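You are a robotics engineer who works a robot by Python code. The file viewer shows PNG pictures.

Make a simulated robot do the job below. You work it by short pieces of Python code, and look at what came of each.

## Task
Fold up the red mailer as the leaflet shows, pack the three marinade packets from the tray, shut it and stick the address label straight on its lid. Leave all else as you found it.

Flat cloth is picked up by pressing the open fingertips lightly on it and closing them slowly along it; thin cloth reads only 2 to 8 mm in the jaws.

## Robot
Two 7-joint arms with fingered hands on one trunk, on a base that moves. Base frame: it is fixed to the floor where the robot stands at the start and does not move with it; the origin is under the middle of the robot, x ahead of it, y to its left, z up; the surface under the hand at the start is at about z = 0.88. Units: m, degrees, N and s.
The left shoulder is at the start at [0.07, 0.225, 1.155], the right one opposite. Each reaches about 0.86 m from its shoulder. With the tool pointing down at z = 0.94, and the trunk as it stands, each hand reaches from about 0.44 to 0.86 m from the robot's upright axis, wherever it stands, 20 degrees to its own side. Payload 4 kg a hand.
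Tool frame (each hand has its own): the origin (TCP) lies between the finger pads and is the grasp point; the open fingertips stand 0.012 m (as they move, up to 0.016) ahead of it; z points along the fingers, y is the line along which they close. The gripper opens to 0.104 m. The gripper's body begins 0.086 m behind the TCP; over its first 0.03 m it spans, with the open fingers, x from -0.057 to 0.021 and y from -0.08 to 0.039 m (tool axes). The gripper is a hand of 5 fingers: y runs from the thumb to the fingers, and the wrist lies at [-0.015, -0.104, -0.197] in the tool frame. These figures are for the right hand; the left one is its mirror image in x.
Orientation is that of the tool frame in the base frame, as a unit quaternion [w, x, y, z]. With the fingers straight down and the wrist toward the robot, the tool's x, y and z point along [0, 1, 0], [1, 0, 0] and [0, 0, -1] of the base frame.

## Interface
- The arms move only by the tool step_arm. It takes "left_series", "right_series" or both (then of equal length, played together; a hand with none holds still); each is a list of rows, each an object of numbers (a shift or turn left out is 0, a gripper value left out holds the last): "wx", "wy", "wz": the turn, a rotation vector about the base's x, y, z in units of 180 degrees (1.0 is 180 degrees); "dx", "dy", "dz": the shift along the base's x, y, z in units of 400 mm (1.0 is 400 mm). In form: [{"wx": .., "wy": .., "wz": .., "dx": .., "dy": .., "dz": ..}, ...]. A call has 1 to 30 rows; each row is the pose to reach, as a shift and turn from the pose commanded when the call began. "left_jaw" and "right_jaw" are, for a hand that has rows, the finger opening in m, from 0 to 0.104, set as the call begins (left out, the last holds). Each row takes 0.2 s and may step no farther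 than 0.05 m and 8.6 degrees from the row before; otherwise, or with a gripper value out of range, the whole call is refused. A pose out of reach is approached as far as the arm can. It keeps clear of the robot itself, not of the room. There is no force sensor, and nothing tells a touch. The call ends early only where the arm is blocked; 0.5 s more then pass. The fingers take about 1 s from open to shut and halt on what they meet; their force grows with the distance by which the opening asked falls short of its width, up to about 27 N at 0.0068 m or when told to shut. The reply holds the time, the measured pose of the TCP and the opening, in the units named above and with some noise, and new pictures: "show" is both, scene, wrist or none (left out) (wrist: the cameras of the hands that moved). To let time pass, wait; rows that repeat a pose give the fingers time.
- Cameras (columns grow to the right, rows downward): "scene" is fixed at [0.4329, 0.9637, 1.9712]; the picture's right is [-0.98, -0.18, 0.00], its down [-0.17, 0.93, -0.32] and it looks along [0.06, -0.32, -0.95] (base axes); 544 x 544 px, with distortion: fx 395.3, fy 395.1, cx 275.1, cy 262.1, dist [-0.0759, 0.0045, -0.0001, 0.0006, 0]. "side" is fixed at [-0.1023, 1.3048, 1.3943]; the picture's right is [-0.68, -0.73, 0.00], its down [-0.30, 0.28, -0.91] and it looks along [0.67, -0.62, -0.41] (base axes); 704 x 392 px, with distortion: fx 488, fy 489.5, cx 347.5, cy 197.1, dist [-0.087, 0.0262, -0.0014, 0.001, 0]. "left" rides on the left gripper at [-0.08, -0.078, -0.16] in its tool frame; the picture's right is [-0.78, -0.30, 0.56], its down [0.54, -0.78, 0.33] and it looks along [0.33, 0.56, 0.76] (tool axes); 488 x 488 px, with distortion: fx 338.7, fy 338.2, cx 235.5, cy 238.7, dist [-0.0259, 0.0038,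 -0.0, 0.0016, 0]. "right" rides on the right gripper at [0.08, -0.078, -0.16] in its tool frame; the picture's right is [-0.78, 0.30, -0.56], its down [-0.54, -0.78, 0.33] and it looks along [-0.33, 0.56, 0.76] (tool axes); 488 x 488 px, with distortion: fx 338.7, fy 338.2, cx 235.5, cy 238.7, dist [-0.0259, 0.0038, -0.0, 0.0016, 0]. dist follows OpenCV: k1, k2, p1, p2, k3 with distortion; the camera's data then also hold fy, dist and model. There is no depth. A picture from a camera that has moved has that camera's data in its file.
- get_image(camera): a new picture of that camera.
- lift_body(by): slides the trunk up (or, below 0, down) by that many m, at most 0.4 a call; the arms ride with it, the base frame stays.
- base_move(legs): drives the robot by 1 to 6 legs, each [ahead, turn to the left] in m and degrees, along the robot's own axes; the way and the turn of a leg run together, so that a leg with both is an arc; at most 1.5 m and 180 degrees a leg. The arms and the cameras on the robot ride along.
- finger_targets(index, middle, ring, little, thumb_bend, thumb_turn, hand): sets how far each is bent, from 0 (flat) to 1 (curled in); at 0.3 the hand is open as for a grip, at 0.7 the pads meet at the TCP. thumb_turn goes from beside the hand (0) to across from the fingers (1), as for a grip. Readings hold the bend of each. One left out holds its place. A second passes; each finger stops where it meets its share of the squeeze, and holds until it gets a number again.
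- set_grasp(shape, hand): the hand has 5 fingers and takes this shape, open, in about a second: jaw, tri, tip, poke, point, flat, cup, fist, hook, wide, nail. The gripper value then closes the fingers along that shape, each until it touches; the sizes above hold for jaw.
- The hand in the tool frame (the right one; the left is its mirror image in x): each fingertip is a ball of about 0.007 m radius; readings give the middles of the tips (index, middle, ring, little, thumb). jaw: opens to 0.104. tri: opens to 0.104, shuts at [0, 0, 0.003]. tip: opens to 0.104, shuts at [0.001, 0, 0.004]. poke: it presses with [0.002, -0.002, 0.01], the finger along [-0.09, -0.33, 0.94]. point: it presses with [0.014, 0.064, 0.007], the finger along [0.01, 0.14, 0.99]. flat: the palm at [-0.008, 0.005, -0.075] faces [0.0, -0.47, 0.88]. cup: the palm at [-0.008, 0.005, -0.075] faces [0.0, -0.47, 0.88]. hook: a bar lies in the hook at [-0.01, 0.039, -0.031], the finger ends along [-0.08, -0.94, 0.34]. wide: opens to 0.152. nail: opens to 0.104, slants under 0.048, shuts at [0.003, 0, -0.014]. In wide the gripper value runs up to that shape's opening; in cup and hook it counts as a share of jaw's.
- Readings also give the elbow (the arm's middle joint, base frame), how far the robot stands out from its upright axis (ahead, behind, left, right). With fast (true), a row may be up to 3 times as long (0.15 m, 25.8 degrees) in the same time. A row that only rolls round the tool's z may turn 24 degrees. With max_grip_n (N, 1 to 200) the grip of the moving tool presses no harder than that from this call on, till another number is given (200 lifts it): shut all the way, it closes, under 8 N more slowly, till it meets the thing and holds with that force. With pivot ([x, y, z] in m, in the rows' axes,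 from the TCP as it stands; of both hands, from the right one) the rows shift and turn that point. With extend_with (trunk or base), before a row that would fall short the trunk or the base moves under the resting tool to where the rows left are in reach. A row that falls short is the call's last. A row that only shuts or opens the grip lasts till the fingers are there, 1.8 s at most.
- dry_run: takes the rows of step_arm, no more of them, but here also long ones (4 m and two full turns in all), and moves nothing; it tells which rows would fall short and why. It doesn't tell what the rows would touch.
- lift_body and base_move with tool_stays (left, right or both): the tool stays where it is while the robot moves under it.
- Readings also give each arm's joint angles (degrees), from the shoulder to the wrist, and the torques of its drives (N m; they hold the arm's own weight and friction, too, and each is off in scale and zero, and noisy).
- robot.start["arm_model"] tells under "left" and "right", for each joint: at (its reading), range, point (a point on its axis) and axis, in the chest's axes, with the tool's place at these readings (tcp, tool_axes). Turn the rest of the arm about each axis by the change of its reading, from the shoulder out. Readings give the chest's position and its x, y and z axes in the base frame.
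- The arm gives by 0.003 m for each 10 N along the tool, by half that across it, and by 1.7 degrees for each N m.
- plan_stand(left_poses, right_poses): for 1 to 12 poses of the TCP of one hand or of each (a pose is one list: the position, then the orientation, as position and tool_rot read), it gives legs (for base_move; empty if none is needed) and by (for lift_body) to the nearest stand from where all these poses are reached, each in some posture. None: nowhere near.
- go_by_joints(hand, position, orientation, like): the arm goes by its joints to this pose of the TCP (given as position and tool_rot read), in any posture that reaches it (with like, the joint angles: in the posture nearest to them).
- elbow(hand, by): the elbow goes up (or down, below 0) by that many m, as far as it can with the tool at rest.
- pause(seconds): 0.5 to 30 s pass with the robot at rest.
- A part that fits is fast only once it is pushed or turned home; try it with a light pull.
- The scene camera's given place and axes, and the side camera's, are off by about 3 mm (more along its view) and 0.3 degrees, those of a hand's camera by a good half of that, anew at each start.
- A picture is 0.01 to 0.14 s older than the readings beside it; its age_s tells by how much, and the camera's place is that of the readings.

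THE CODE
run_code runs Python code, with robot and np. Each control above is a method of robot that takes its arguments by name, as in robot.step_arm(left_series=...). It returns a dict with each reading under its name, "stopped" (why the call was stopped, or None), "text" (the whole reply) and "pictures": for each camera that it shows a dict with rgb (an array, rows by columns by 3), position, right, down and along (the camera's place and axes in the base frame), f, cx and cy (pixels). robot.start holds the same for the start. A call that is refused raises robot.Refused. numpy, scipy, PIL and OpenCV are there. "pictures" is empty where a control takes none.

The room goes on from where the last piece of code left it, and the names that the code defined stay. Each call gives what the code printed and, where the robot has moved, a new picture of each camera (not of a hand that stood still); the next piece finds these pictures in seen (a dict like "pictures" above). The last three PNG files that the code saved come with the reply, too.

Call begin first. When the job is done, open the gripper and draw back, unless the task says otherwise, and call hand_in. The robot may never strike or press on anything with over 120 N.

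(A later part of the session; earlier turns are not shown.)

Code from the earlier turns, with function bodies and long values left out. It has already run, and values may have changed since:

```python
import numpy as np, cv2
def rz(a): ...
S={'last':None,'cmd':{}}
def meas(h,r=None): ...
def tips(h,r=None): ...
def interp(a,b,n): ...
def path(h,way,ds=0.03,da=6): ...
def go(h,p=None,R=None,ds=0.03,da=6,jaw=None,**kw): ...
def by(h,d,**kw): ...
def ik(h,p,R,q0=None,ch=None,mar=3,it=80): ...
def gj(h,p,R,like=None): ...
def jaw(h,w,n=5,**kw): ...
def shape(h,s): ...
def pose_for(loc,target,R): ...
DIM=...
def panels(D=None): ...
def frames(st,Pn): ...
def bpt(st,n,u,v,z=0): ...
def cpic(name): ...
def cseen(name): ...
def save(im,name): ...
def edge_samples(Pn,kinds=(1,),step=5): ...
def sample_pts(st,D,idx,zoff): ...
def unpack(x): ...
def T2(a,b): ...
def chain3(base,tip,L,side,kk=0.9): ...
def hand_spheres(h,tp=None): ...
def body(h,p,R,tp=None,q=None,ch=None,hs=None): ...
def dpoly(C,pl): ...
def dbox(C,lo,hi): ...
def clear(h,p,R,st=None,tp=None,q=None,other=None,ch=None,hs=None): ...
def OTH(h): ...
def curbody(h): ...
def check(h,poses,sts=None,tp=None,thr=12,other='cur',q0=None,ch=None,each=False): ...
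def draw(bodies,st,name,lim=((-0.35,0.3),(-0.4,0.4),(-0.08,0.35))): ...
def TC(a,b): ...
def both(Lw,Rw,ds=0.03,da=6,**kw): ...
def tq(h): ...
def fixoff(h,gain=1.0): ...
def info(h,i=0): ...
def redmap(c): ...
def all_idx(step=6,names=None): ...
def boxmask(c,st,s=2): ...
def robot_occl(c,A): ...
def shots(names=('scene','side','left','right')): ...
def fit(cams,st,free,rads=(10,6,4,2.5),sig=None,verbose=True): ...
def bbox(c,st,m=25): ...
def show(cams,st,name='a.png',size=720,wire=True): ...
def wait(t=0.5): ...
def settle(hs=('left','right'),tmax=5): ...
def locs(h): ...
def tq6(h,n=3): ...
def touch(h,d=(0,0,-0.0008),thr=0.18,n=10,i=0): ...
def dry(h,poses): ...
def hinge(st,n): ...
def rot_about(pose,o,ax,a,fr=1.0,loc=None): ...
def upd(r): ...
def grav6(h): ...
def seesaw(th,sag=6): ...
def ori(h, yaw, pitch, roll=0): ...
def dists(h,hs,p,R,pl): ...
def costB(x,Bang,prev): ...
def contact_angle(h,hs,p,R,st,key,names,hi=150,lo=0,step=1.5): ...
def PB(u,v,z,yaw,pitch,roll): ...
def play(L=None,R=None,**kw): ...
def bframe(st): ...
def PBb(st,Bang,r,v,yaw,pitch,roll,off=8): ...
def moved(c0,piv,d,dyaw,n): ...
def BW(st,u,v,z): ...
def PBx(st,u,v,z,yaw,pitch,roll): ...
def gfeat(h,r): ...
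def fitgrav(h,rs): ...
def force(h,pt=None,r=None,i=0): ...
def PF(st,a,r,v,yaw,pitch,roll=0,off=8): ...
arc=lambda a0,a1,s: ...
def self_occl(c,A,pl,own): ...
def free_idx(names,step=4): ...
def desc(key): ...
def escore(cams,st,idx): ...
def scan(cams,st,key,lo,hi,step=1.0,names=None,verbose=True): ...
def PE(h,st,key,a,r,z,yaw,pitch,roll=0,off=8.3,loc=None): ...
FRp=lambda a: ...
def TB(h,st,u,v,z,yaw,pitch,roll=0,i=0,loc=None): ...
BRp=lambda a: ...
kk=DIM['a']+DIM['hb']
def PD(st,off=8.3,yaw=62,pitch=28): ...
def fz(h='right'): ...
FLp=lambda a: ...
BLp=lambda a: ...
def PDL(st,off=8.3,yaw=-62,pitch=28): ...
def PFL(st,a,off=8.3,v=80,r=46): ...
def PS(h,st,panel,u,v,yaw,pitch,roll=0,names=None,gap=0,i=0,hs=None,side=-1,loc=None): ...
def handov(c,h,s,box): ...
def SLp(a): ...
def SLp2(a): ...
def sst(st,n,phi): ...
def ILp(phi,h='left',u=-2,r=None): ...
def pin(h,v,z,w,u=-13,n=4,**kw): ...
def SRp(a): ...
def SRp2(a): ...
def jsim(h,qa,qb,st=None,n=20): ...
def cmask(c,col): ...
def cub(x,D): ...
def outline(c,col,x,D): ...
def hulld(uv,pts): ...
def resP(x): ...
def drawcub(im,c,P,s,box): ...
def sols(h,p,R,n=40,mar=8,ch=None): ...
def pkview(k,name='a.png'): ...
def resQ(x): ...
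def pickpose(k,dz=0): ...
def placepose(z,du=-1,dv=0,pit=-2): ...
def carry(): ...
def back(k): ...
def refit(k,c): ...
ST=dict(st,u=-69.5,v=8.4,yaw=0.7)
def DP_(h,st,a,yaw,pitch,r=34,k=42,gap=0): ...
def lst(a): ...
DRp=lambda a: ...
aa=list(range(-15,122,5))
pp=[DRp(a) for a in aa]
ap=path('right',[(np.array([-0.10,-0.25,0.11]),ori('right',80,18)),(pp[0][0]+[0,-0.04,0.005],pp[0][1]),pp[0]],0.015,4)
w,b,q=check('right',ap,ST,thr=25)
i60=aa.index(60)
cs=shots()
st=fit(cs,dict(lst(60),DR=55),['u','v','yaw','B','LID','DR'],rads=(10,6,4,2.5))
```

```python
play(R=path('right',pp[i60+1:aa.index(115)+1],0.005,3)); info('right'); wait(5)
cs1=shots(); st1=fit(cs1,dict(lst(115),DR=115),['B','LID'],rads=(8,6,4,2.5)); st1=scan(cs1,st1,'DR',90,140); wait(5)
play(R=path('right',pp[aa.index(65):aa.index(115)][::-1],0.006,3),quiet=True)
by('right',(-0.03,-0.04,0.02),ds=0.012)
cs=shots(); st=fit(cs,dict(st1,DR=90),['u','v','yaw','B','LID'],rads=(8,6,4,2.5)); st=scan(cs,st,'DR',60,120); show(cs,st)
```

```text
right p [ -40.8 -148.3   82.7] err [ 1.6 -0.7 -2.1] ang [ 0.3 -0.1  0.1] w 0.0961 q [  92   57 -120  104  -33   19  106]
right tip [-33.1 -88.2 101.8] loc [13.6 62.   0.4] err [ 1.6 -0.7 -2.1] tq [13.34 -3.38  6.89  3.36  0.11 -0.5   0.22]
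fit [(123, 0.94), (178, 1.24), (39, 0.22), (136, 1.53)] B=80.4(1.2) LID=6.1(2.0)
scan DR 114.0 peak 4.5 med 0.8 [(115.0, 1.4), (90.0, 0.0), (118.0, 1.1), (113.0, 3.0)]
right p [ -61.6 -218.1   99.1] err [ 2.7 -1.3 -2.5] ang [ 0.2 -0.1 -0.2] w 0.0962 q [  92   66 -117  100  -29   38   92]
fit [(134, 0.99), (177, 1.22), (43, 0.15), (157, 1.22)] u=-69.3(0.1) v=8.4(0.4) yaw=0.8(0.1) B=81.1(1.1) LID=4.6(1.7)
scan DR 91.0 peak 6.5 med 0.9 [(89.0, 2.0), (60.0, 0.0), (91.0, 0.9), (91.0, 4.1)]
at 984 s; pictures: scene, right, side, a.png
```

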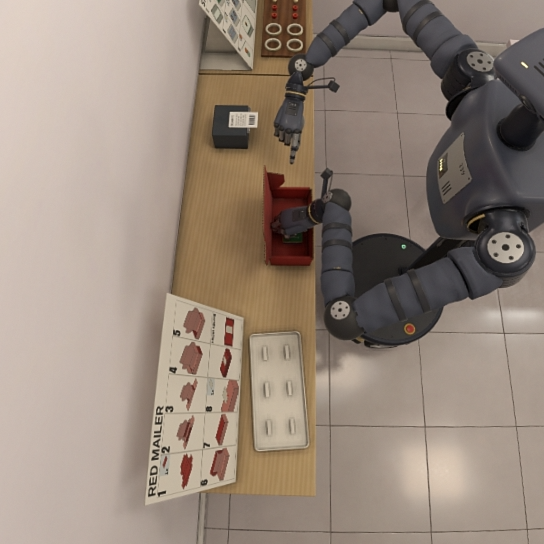

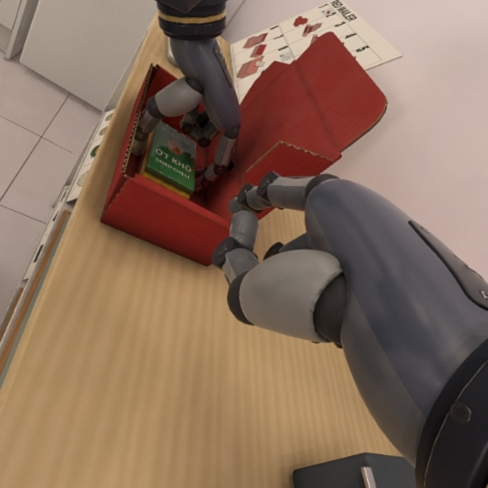

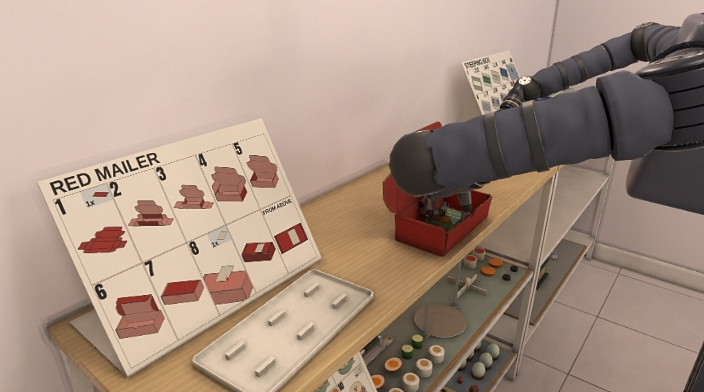

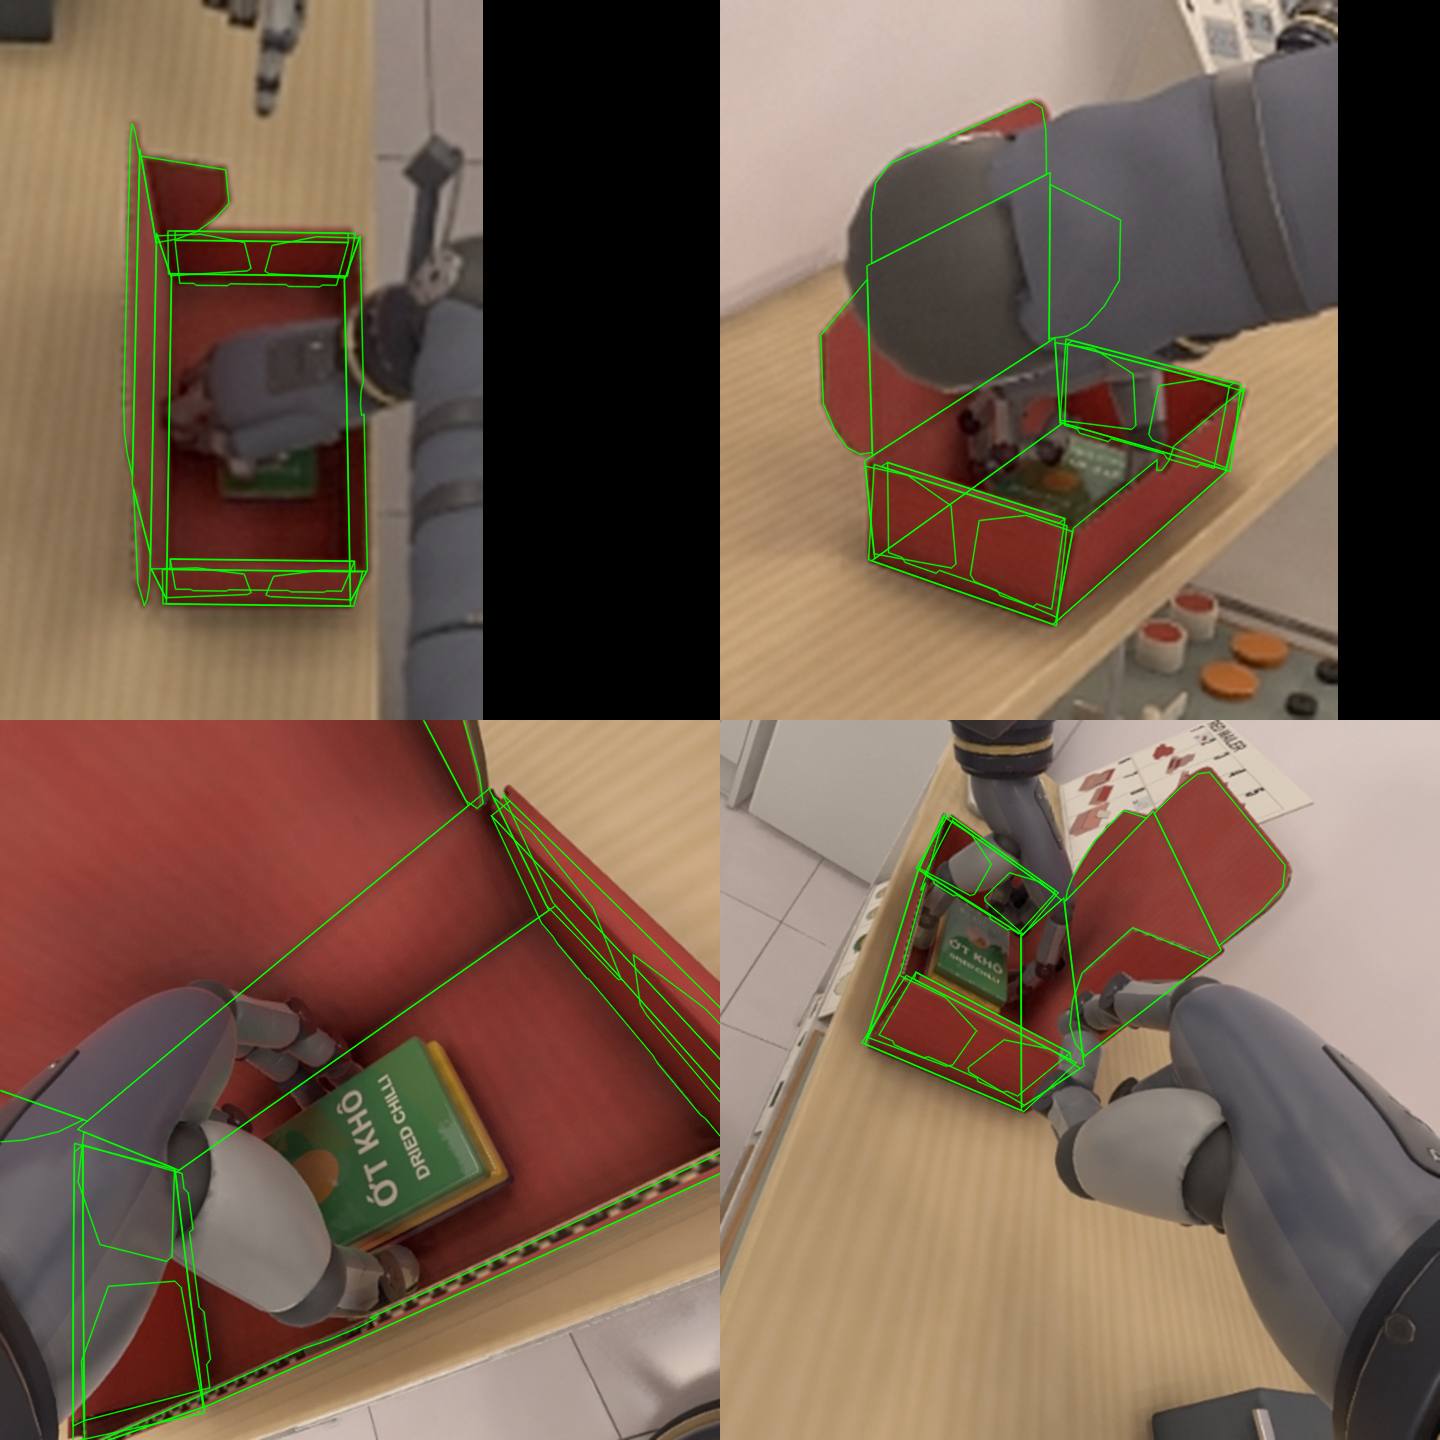

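```python
ST=dict(st)
pl,Rl=S['cmd']['left']
RHL=rz(ST['yaw'])@ori('left',-90,-3); pHL=BW(ST,-12,106,12.5)
a1=path('left',[(pl+[0,0,0.014],Rl),(pl+[-0.002,0,0.04],Rl),(pl+[-0.008,0,0.09],Rl),(BW(ST,-22,60,100),ori('left',-40,0)),(pHL+[0,0,0.085],RHL)],0.015,4)
w,b,q=check('left',a1,ST,thr=15); dry('left',a1[1::2])
if w<0.002 and b['other'][0]>15:
    play(L=a1); shape('left','jaw'); jaw('left',0.034); settle(('left',)); print(locs('left'))
    a2=path('left',[(pHL+[0,0,0.005],RHL)],0.01,4); check('left',a2,ST,thr=15)
```

```text
left ik 0.0001 q [  87   49 -103  107  106  -48  -41] {'table': (10.5, 'iT', 0), 'base': (7.4, 'iT', 0), 'F': (2.5, 't3', 0), 'B': (6.2, 'm2', 0), 'LID': (6.7, 'm2', 0)}
dry: every row is in reach
left fingertips at the last pose, as now bent (base frame): [[0.433, 0.541, 0.97], [0.45, 0.548, 0.971], [0.457, 0.59, 1.033], [0.467, 0.594, 1.04], [0.425, 0.619, 0.975]]
left p [-82.2 114.6  95.8] err [ 0.6  0.4 -1.7] ang [-0.1  0.2  0.2] w 0.0657 q [  87   49 -103  107  106  -48  -40]
[[-6.3, 24.0, 4.0], [10.6, 24.5, 4.1], [27.9, 24.5, 1.6], [42.7, 27.4, -12.0], [0.4, -25.5, 2.8]]
left ik 0.0001 q [  79   46 -106  102  102  -41  -45] {'table': (5.1, 'mT', 7), 'base': (2.0, 'mT', 7), 'FL': (13.1, 'tT', 4), 'SL': (10.4, 'tT', 7), 'PL': (12.2, 'tT', 3), 'IL': (14.5, 'l2', 7)}
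at 994 s; pictures: scene, left, side
```

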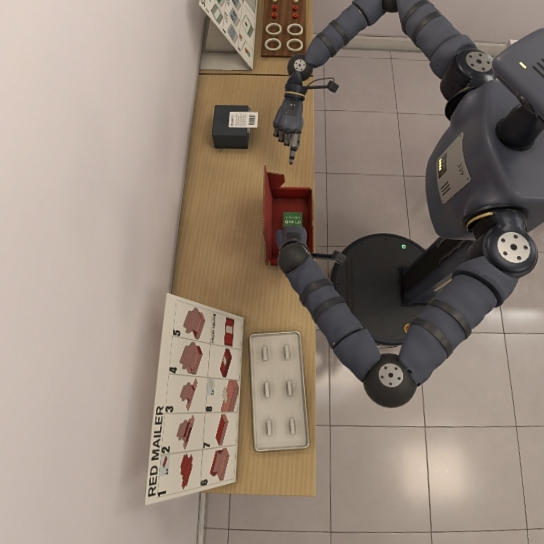

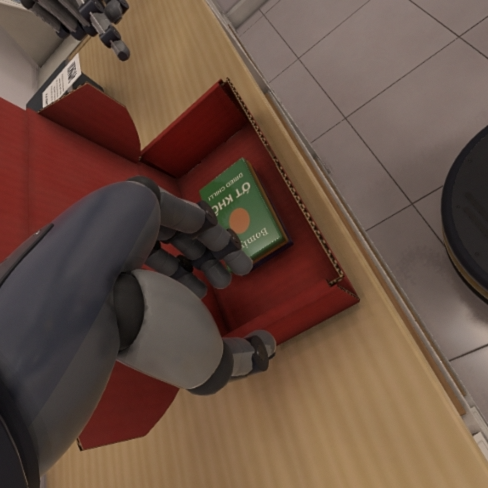

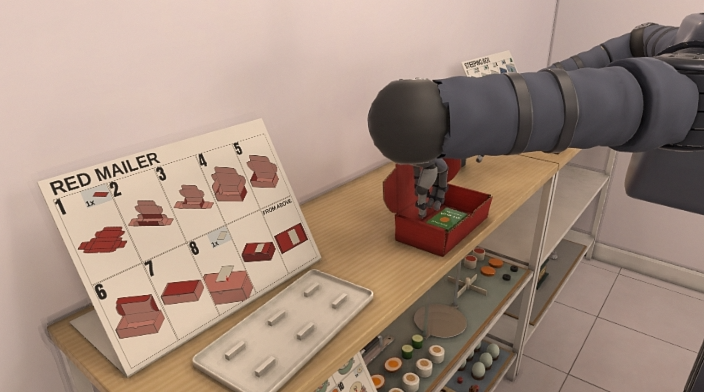

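```python
import inspect
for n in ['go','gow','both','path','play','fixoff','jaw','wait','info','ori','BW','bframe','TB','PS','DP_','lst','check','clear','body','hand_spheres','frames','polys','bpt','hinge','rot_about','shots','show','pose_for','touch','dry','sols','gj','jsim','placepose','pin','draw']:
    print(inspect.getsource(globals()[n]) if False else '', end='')
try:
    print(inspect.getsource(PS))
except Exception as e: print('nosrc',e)
cs=shots()
show(cs,ST)
print(S['cmd'])
```

```text
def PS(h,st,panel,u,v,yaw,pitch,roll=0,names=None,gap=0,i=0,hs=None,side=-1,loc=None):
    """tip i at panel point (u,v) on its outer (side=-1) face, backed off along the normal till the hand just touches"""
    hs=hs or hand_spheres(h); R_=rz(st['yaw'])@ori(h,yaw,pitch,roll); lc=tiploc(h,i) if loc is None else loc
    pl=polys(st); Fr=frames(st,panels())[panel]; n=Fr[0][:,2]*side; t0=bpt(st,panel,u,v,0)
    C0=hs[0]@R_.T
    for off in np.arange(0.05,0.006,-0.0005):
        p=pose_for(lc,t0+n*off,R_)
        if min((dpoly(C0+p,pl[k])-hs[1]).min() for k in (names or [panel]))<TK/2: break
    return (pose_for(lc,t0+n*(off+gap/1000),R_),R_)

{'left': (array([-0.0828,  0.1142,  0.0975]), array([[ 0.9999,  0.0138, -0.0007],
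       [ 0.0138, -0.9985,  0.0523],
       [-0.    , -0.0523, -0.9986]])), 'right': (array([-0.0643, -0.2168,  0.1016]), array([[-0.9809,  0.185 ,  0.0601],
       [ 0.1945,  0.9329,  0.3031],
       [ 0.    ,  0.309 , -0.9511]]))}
at 994 s; pictures: a.png
```

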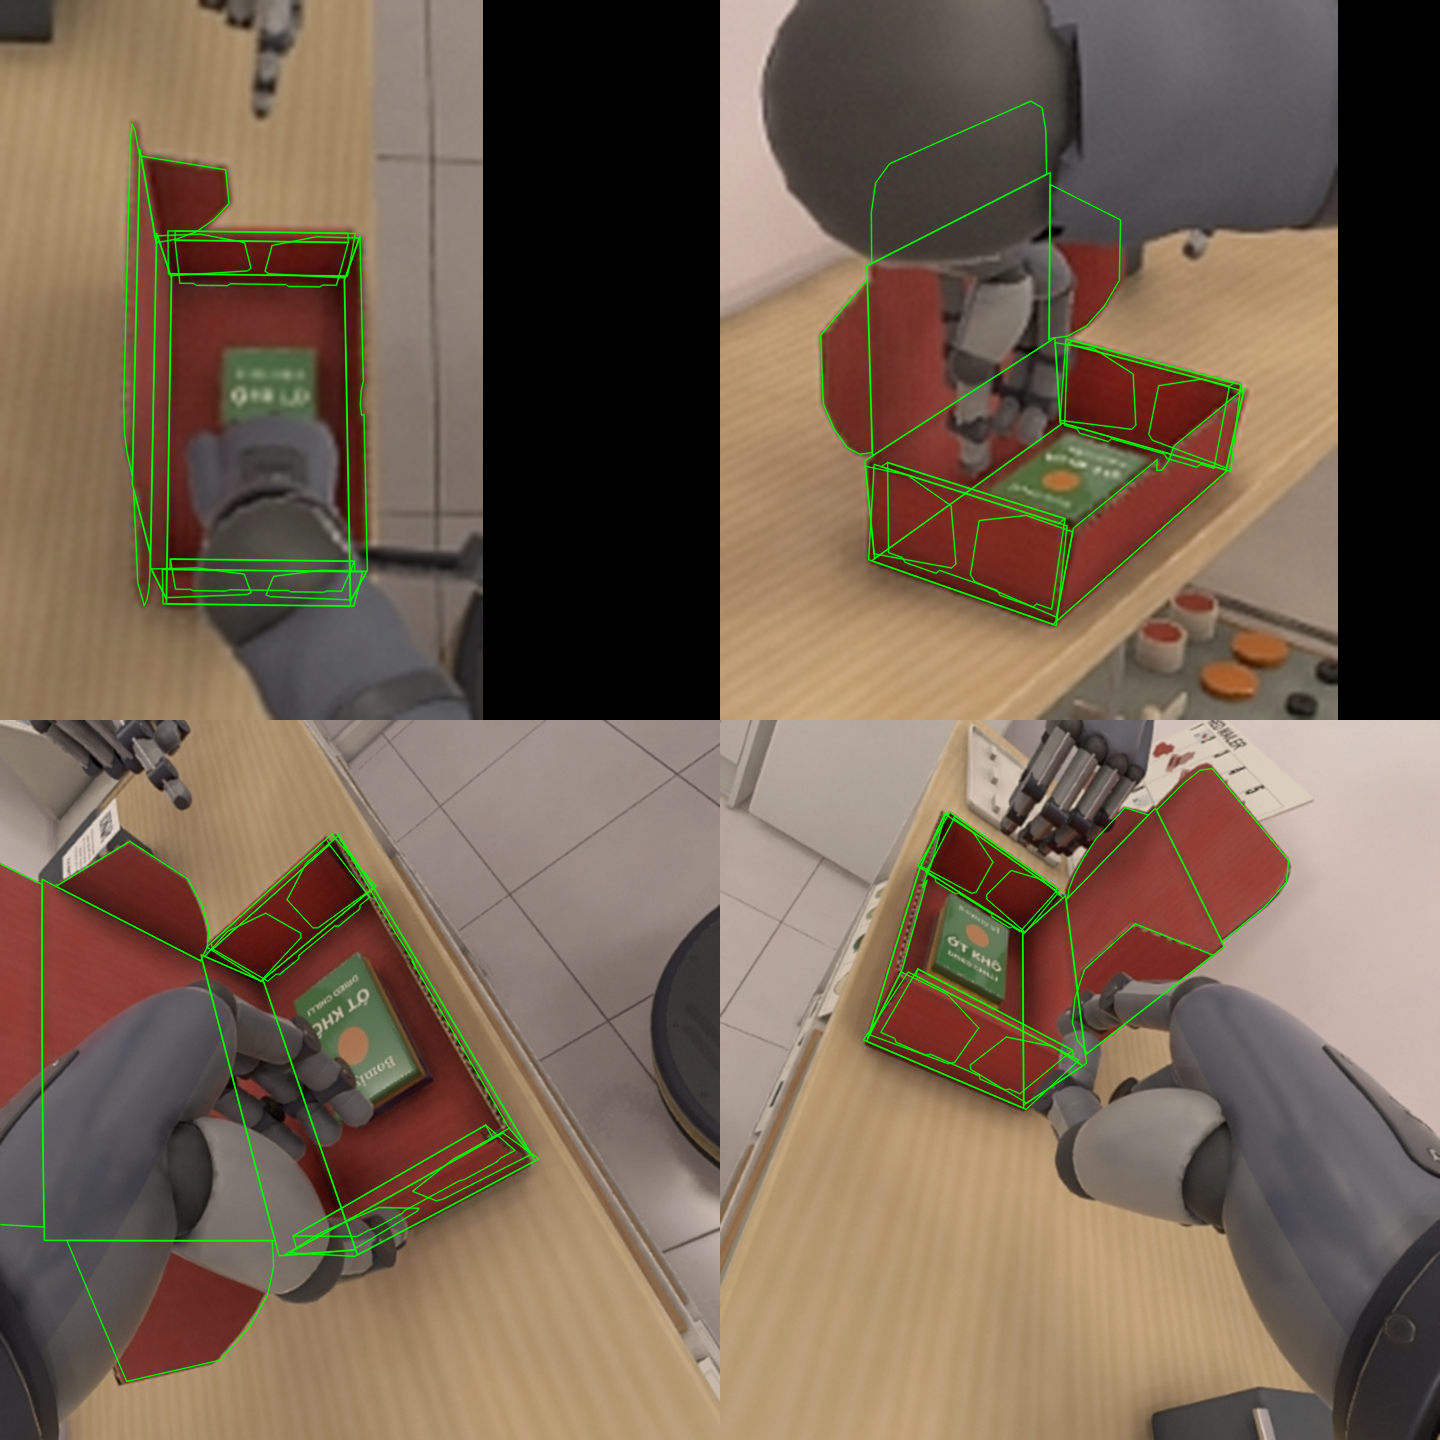

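```python
print(len(a2), np.round(a2[0][0]*1000,1), np.round(a2[-1][0]*1000,1), np.round(pHL*1000,1))
print(check('left',a2,ST))
play(L=a2)
print(fixoff('left')*1000)
Rb,tb=bframe(ST); print(np.round((tips('left')-tb)@Rb*1000,1))
info('left')
```

```text
8 [-82.8 114.2  87.5] [-82.8 114.2  17.5] [-82.8 114.2  12.5]
left ik 0.0001 q [  79   46 -106  102  102  -41  -45] {'table': (5.1, 'mT', 7), 'base': (2.0, 'mT', 7), 'SL': (10.4, 'tT', 7)}
(0.00014312530111919438, {'table': (5.1, 'mT', 7), 'wall': (308.1, 'wr', 0), 'disp': (364.5, 'm2', 4), 'label': (383.6, 'm2', 4), 'tray': (156.9, 't3', 7), 'leaf': (182.1, 'wr', 7), 'base': (2.0, 'mT', 7), 'F': (31.1, 'iT', 7), 'B': (21.6, 'lT', 7), 'LID': (23.8, 'palm', 7), 'T': (29.2, 'palm', 0), 'FL': (13.1, 'tT', 4), 'BL': (18.9, 'tT', 7), 'SL': (10.4, 'tT', 7), 'PL': (12.2, 'tT', 3), 'IL': (14.5, 'l2', 7), 'DL': (26.4, 'palm', 7), 'FR': (162.1, 'm2', 7), 'BR': (162.4, 'm2', 7), 'SR': (163.5, 'm2', 6), 'PR': (157.0, 'm2', 6), 'IR': (156.9, 'm2', 6), 'DR': (155.0, 'm2', 1), 'other': (209.6, 'm2/iT', 0)}, array([  78.7961,   46.1506, -105.6328,  101.5923,  102.0412,  -41.1909,
        -45.1595]))
left p [-81.2 114.6  16.4] err [ 1.6  0.3 -1.1] ang [-0.1  0.2  0.2] w 0.0335 q [  80   46 -106  102  103  -41  -45]
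[ 1.6144  0.3133 -1.1   ]
[[-16.6  82.5  11.2]
 [  0.3  82.1  11. ]
 [ 17.6  82.   13.5]
 [ 32.5  78.5  26.8]
 [-10.1 131.9  14.9]]
left tip [-87.1  90.7  11.2] loc [-6.3 24.   4. ] err [0. 0. 0.] tq [17.02  1.77  3.72  0.61  0.32  0.42 -0.1 ]
at 996 s; pictures: scene, left, side
```

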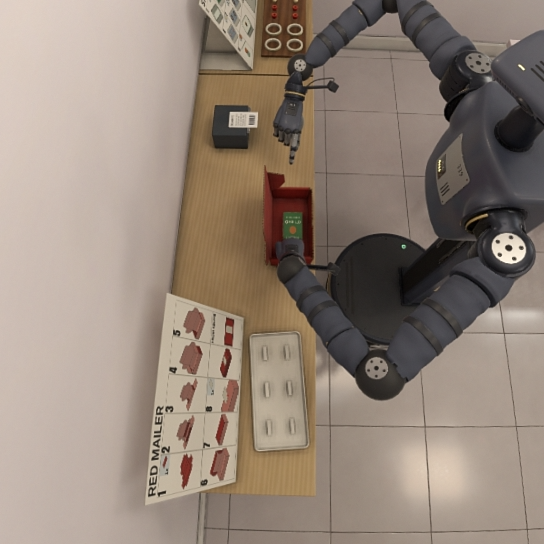

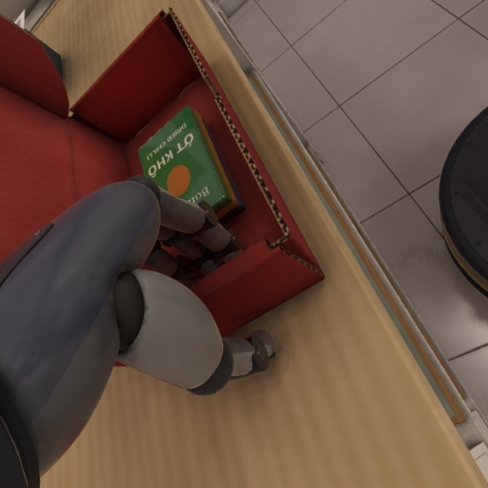

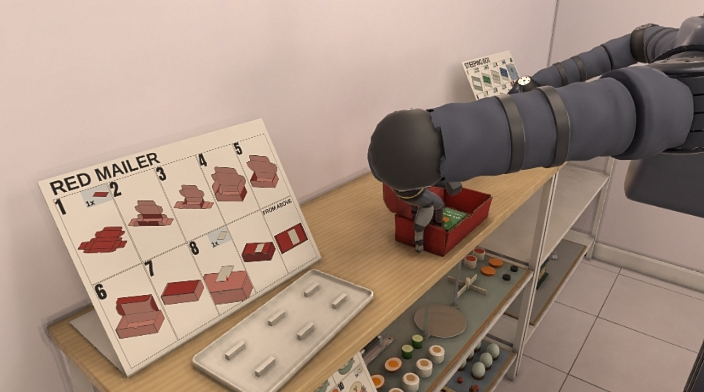

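```python
for k in range(4):
    by('left',(0,0,-0.002),quiet=True); info('left')
Rb,tb=bframe(ST); print(np.round((tips('left')-tb)@Rb*1000,1))
p,R=meas('left')
for T in (0,50,100):
  for dl in (0,8):
    c=clear('left',p,R,dict(ST,T=T,LID=ST['LID']+dl)); print(T,dl,{k:v for k,v in c.items() if k in('T','LID','DL')})
```

```text
left tip [-88.6  90.2   9.5] loc [-6.3 24.   4. ] err [-1.6 -0.5  0.2] tq [15.79  2.16  3.05  0.28  0.17  0.27 -0.23]
left tip [-88.   91.1  10.3] loc [-6.1 22.4  3.9] err [-1.1 -1.2  2.7] tq [14.06  2.99  2.01 -0.07 -0.36  0.04 -0.34]
left tip [-88.3  90.   10.7] loc [-6.5 23.7  3.8] err [-1.  -0.9  5. ] tq [12.84  2.75  1.26 -0.36 -0.4  -0.06 -0.3 ]
left tip [-87.2  91.6  10.8] loc [-5.5 21.7  3.7] err [-1.  -1.3  6.9] tq [11.49  2.18  0.62 -0.51 -0.74 -0.18 -0.42]
[[-16.7  83.4  10.8]
 [ -1.2  80.5  10.1]
 [ 16.7  80.8  12.8]
 [ 31.5  77.5  26.3]
 [-11.2 130.6  13.4]]
0 0 {'LID': (22.8, 'palm'), 'T': (51.5, 'palm'), 'DL': (25.3, 'palm')}
0 8 {'LID': (17.2, 'palm'), 'T': (41.7, 'palm'), 'DL': (17.6, 'palm')}
50 0 {'LID': (22.8, 'palm'), 'T': (51.4, 'palm'), 'DL': (25.3, 'palm')}
50 8 {'LID': (17.2, 'palm'), 'T': (41.6, 'palm'), 'DL': (17.6, 'palm')}
100 0 {'LID': (22.8, 'palm'), 'T': (30.6, 'palm'), 'DL': (25.3, 'palm')}
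100 8 {'LID': (17.2, 'palm'), 'T': (25.2, 'palm'), 'DL': (17.6, 'palm')}
at 998 s; pictures: scene, side
```

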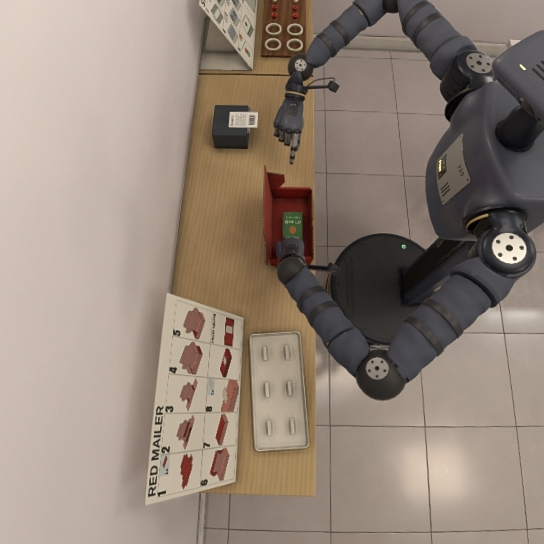

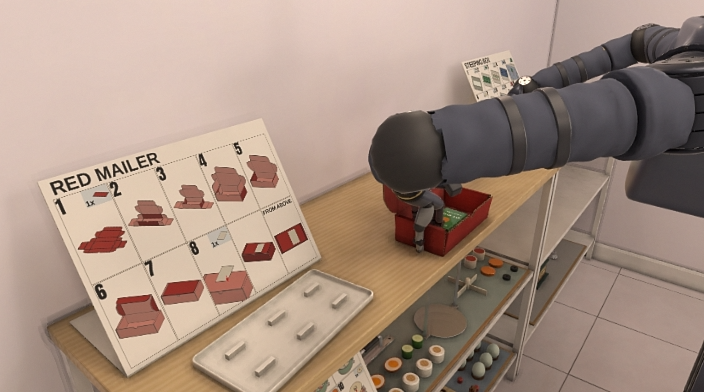

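```python
shape('right','tri'); jaw('right',0.04,max_grip_n=200)
print(np.round(locs('right')*1000,1))
def tuckpose(st,T,pit,r=31,v=-20,off=0,h='right',loc=(0,0,0.0035),yaw=0):
    s=dict(st,T=T); n=frames(s,panels())['T'][0][:,2]
    t=bpt(s,'T',kk+DIM['lid']+r,v,0)+n*off/1000
    R_=rz(st['yaw'])@ori(h,yaw,pit)
    return (pose_for(np.array(loc),t,R_),R_)
print(kk)
for T in (0,30,60,100): print(T,np.round(tuckpose(ST,T,min(85,T+22))[0]*1000,1))
for T,pit in ((0,8),(30,52),(63,85),(100,85)):
    p,R=tuckpose(ST,T,pit); so=sols('right',p,R)
    print(T,len(so),[ (round(a),np.round(q).astype(int).tolist(),np.round(e*1000).astype(int).tolist()) for a,q,e in so[:1]+so[len(so)//2:len(so)//2+1]])
```

```text
[[  8.4  27.3   3.9]
 [ -8.9  27.2   3.5]
 [-25.5  -6.8 -54.9]
 ...
 [-25.5  -6.8 -54.9]
 [-35.6  -9.2 -60.1]
 [ -0.1 -27.7   3. ]]
115.1320659658403
0 [  5.9 -10.5 203.6]
30 [-11.4 -10.8 199.5]
60 [-24.2 -11.  187.4]
100 [-29.5 -11.  166.7]
0 19 [(35, [109, 19, -112, 109, 56, -72, 100], [-170, -318, 485]), (9, [36, -14, -28, 109, -16, -106, 21], [-273, -143, 138])]
30 27 [(22, [22, 11, -55, 122, -48, -71, 55], [-342, -276, 86]), (19, [56, 23, -88, 122, -32, -96, 84], [-213, -338, 214])]
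63 20 [(40, [26, 20, -74, 104, -92, -75, 97], [-327, -324, 105]), (16, [-8, -7, -31, 104, 36, 33, -57], [-499, -180, 60])]
100 25 [(39, [16, 16, -64, 101, -102, -66, 102], [-375, -306, 80]), (11, [53, 19, -108, 101, -72, -104, 104], [-222, -319, 191])]
at 1002 s; pictures: scene, right, side
```

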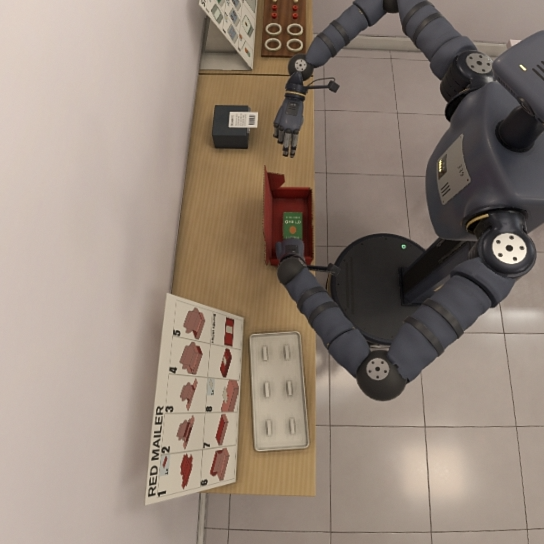

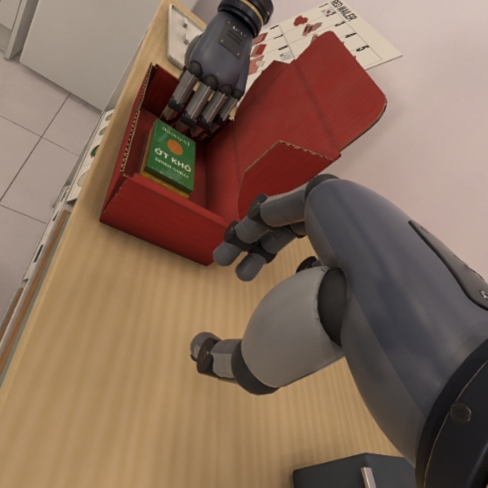

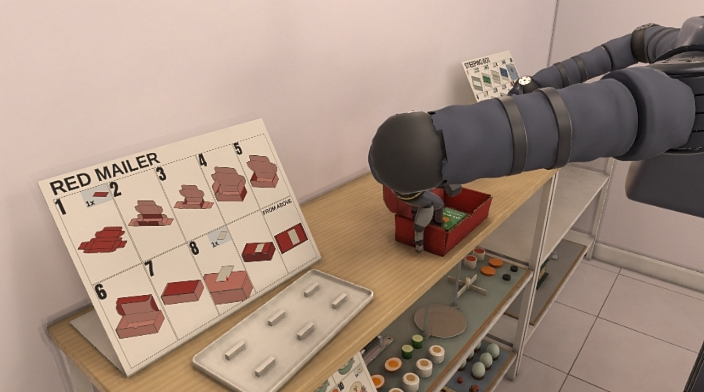

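```python
p0,R0=tuckpose(ST,0,8)
way=[(np.array([-0.07,-0.22,0.20]),S['cmd']['right'][1]),(np.array([-0.03,-0.15,0.27]),ori('right',35,12)),(p0+np.array([0,0,0.055]),R0)]
a1=path('right',way,0.03,6)
r_=check('right',a1,ST,thr=40); dry('right',a1)
```

```text
right ik 0.1218 q [ 146   -3 -144  108   82  -34  110] {'T': (36.2, 'tT', 17)}
dry: right hand would fall short: row 13, 14, 15, 16, 17, 18 (row 13: joint 6, 7 at its end (1 is at the shoulder); short by 0.012 m and 3.0 degrees; another posture of the arm reaches the last pose; with extend_with the robot looks for a place from which the rows are in reach)
right fingertips at the last pose, as now bent (base frame): [[0.568, 0.486, 1.137], [0.571, 0.468, 1.137], [0.532, 0.445, 1.191], [0.531, 0.434, 1.196], [0.515, 0.468, 1.13]]
at 1002 s; pictures: scene, side
```

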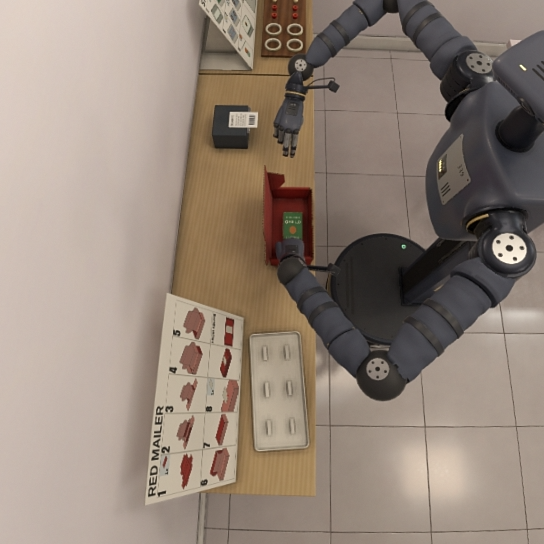

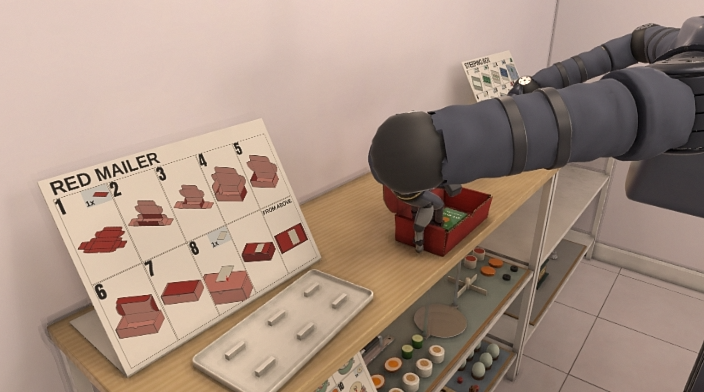

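```python
for T,pit,dz in ((0,12,0.055),(0,12,0),(10,32,0),(30,52,0),(63,85,0),(100,85,0)):
    p,R=tuckpose(ST,T,pit); p=p+np.array([0,0,dz]); so=sols('right',p,R,n=80,mar=3)
    so.sort(key=lambda t:t[2][2]); print('T',T,pit,dz)
    last=-1
    for a,q,e in so:
        if q[1]>-20 and e[2]>last+0.04: print('   ',round(a),np.round(q).astype(int).tolist(),np.round(e*1000).astype(int).tolist()); last=e[2]
```

```text
T 0 12 0.055
    3 [39, -20, -24, 111, 157, 108, -166] [-265, -110, 159]
    3 [56, 5, -45, 111, 10, -112, 48] [-191, -244, 214]
    6 [64, 12, -54, 111, 21, -109, 59] [-174, -281, 254]
    10 [72, 16, -63, 111, -151, 105, -112] [-165, -306, 295]
    15 [80, 20, -71, 111, 36, -100, 76] [-160, -323, 337]
    20 [88, 22, -81, 111, 43, -95, 82] [-159, -334, 382]
    26 [97, 22, -90, 111, -132, 89, -92] [-163, -337, 425]
    33 [107, 22, -100, 111, -126, 81, -86] [-172, -333, 474]
    33 [115, 20, -109, 111, 58, -74, 99] [-183, -323, 515]
    26 [126, 15, -121, 111, -117, 64, -74] [-205, -297, 568]
T 0 12 0
    6 [31, -16, -27, 112, 158, 101, -162] [-294, -130, 127]
    9 [46, 4, -45, 112, 2, -106, 45] [-225, -242, 168]
    11 [57, 13, -56, 112, 14, -104, 59] [-195, -288, 217]
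    14 [65, 18, -66, 112, 23, -101, 69] [-179, -313, 260]
    20 [77, 21, -78, 112, 32, -95, 80] [-166, -332, 319]
    22 [86, 22, -88, 112, -142, 90, -92] [-161, -337, 366]
    32 [100, 21, -102, 112, 45, -81, 97] [-162, -331, 435]
    21 [122, 12, -126, 112, 56, -62, 114] [-189, -280, 547]
T 10 32 0
    11 [17, -12, -34, 121, -33, -79, 22] [-361, -152, 85]
    22 [39, 11, -54, 121, -18, -93, 51] [-260, -275, 138]
    17 [61, 21, -75, 121, -3, -98, 76] [-196, -329, 236]
    18 [77, 23, -91, 121, 7, -97, 91] [-169, -338, 314]
    21 [91, 21, -105, 121, 16, -94, 106] [-158, -328, 389]
    6 [101, 17, -114, 121, -158, 91, -65] [-157, -312, 438]
    23 [108, 14, -122, 121, 26, -87, 123] [-162, -291, 478]
T 30 52 0
    19 [5, -4, -40, 122, -51, -53, 38] [-427, -192, 61]
    22 [27, 14, -60, 122, -46, -76, 59] [-318, -294, 101]
    22 [41, 20, -73, 122, -40, -87, 71] [-260, -326, 152]
    19 [57, 23, -88, 122, -32, -96, 84] [-211, -338, 216]
    12 [72, 21, -103, 122, -22, -103, 98] [-174, -330, 287]
    8 [85, 17, -115, 122, -12, -107, 111] [-154, -309, 350]
    3 [113, -6, -142, 122, -161, 104, -29] [-166, -184, 500]
T 63 85 0
    26 [0, 3, -42, 104, -122, -43, 108] [-458, -236, 56]
    40 [23, 19, -70, 104, -95, -71, 98] [-342, -319, 96]
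    14 [53, 20, -105, 104, -72, -101, 101] [-224, -325, 192]
    5 [63, 17, -116, 104, -64, -110, 105] [-191, -307, 232]
T 100 85 0
    24 [-3, 1, -39, 101, 49, 42, -64] [-477, -222, 56]
    39 [26, 20, -76, 101, -94, -76, 100] [-331, -323, 103]
    17 [48, 20, -102, 101, 104, 98, -78] [-240, -326, 172]
    5 [60, 16, -116, 101, 114, 110, -74] [-200, -306, 217]
at 1002 s; pictures: none, as the robot has not moved
```

```python
way=[(np.array([-0.08,-0.23,0.20]),S['cmd']['right'][1]),(np.array([-0.08,-0.21,0.27]),ori('right',55,18))]
a1=path('right',way,0.03,6); dry('right',a1); play(R=a1)
qa=np.array(S['last']['right_joints']) if 'right_joints' in S['last'] else None
print([k for k in S['last'] if 'right' in k])
```

```text
dry: every row is in reach
right fingertips at the last pose, as now bent (base frame): [[0.489, 0.291, 1.153], [0.505, 0.283, 1.153], [0.496, 0.23, 1.199], [0.505, 0.222, 1.204], [0.473, 0.24, 1.137]]
right p [ -78.3 -211.3  268.2] err [ 1.7 -1.3 -1.8] ang [-0.1 -0.3 -0.1] w 0.0396 q [ 127   78 -123  124  -66   36  160]
['right_position', 'right_tool_rot', 'right_grip_width', 'right_shape', 'right_bend', 'right_fingertips', 'right_joint angles', 'right_joint torques', 'right_elbow', "right joints allow a turn about the tool's z of"]
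at 1004 s; pictures: scene, right, side
```

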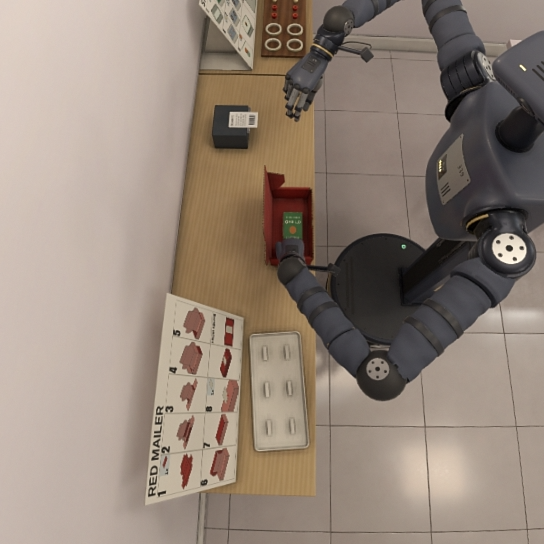

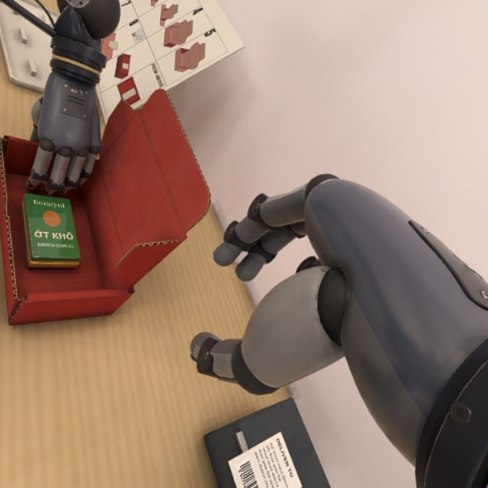

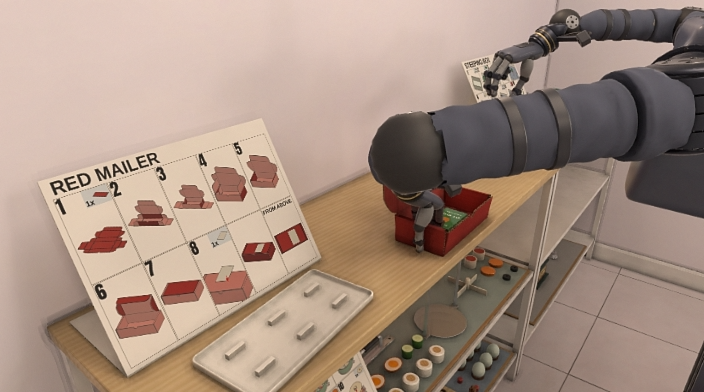

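```python
def qof(h): return np.array(S['last'][h+'_joint angles'],float)
pg=np.array([-0.02,-0.17,0.29]); Rg=ori('right',5,15)
q,e=ik('right',pg,Rg,np.array([70,25,-65,115,20,-100,65.])); print(np.round(q),e)
jsim('right',qof('right'),q,ST,n=30)
info('left')
```

```text
[ 67.  47. -49. 129.  44. -95.  57.] 1.607388665892955e-05
[ -79. -212.  269.] [ 49. -92. 472.] {}
left tip [-88.3  89.7  11.2] loc [-5.7 23.8  4. ] err [-1.8 -1.2  7.6] tq [12.05  2.23  0.27  0.09 -0.82 -0.17 -0.28]
at 1004 s; pictures: none, as the robot has not moved
```

```python
gj('right',pg,Rg,like=q); info('left')
p0,R0=tuckpose(ST,0,10)
a1=path('right',[(p0+np.array([0,0,0.06]),R0)],0.03,6)
def tarc(st,T0,T1,lead=22,pmax=85,n=None,r=31):
    return [tuckpose(st,T,min(pmax,T+lead-4),r=r) for T in np.arange(T0,T1+0.1,5)]
full=a1+[(p0,R0)]+interp((p0,R0),tuckpose(ST,0,18),2)+tarc(ST,5,100)
_=check('right',full,ST,thr=40); dry('right',full)
```

```text
right p [ -20.4 -169.8  289.4] err [-0.4  0.2 -0.6] ang [ 0.1 -0.2 -0.2] w 0.0395 q [ 70  49 -53 130  45 -92  60]
left tip [-87.8  89.   10.8] loc [-5.7 23.8  4. ] err [-1.4 -1.8  7.3] tq [11.91  2.09  0.31  0.37 -0.57 -0.21 -0.27]
right ik 0.0 q [  57   17 -114  101  -68 -108  105] {'F': (35.4, 'wr', 28), 'LID': (22.1, 'tT', 21), 'T': (-6.7, 'mT', 14)}
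dry: every row is in reach
right fingertips at the last pose, as now bent (base frame): [[0.509, 0.478, 1.073], [0.512, 0.46, 1.073], [0.454, 0.435, 1.045], [0.449, 0.423, 1.043], [0.505, 0.468, 1.019]]
at 1007 s; pictures: scene, right, side
```

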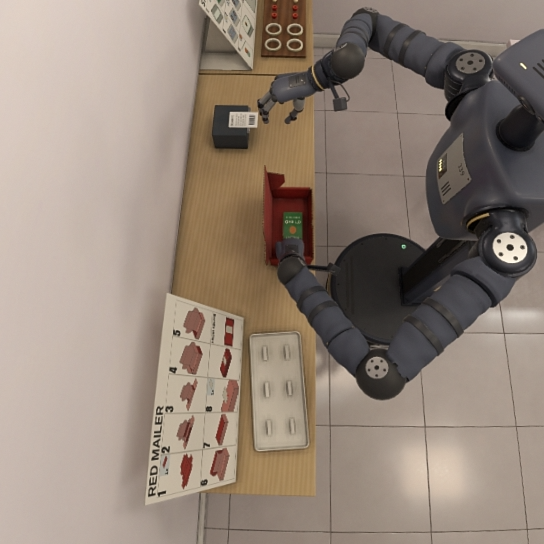

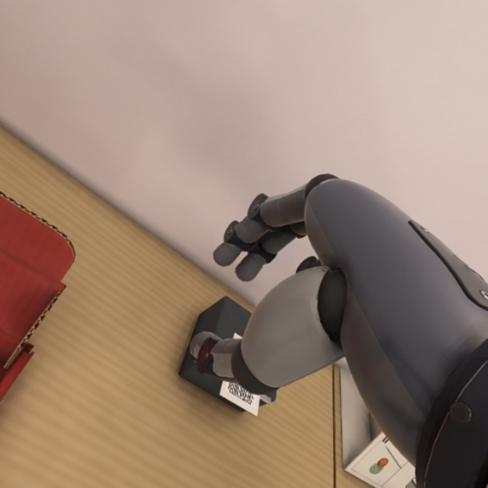

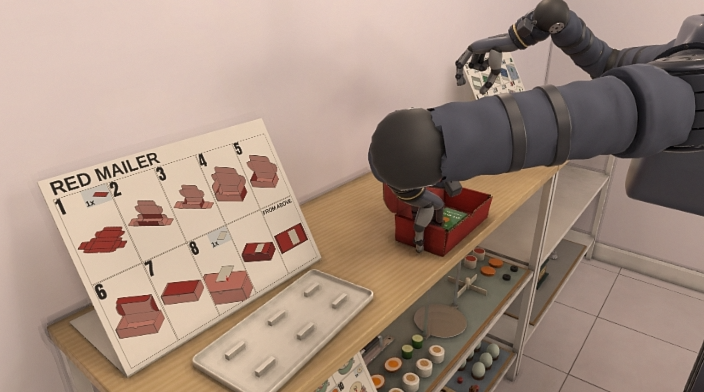

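```python
play(R=a1); fixoff('right')
cs=shots(); ST1=fit(cs,ST,['u','v','yaw','B','LID','T','F','DL','DR'],rads=(4,2.5))
show(cs,ST1)
```

```text
right p [  7.2  -9.9 262.6] err [ 0.6  0.6 -1.2] ang [ 0.  -0.4 -0.1] w 0.0395 q [  75   17  -65  110   33 -104   70]
fit [(100, 0.59), (174, 1.49), (96, 0.81), (42, 0.62)] u=-69.1(0.4) v=7.5(0.4) yaw=0.8(0.2) B=80.7(1.3) LID=6.9(2.4) T=1.4(2.9) F=84.7(0.6) DL=2.3(1.9) DR=93.5(1.4)
at 1009 s; pictures: scene, right, side, a.png
```

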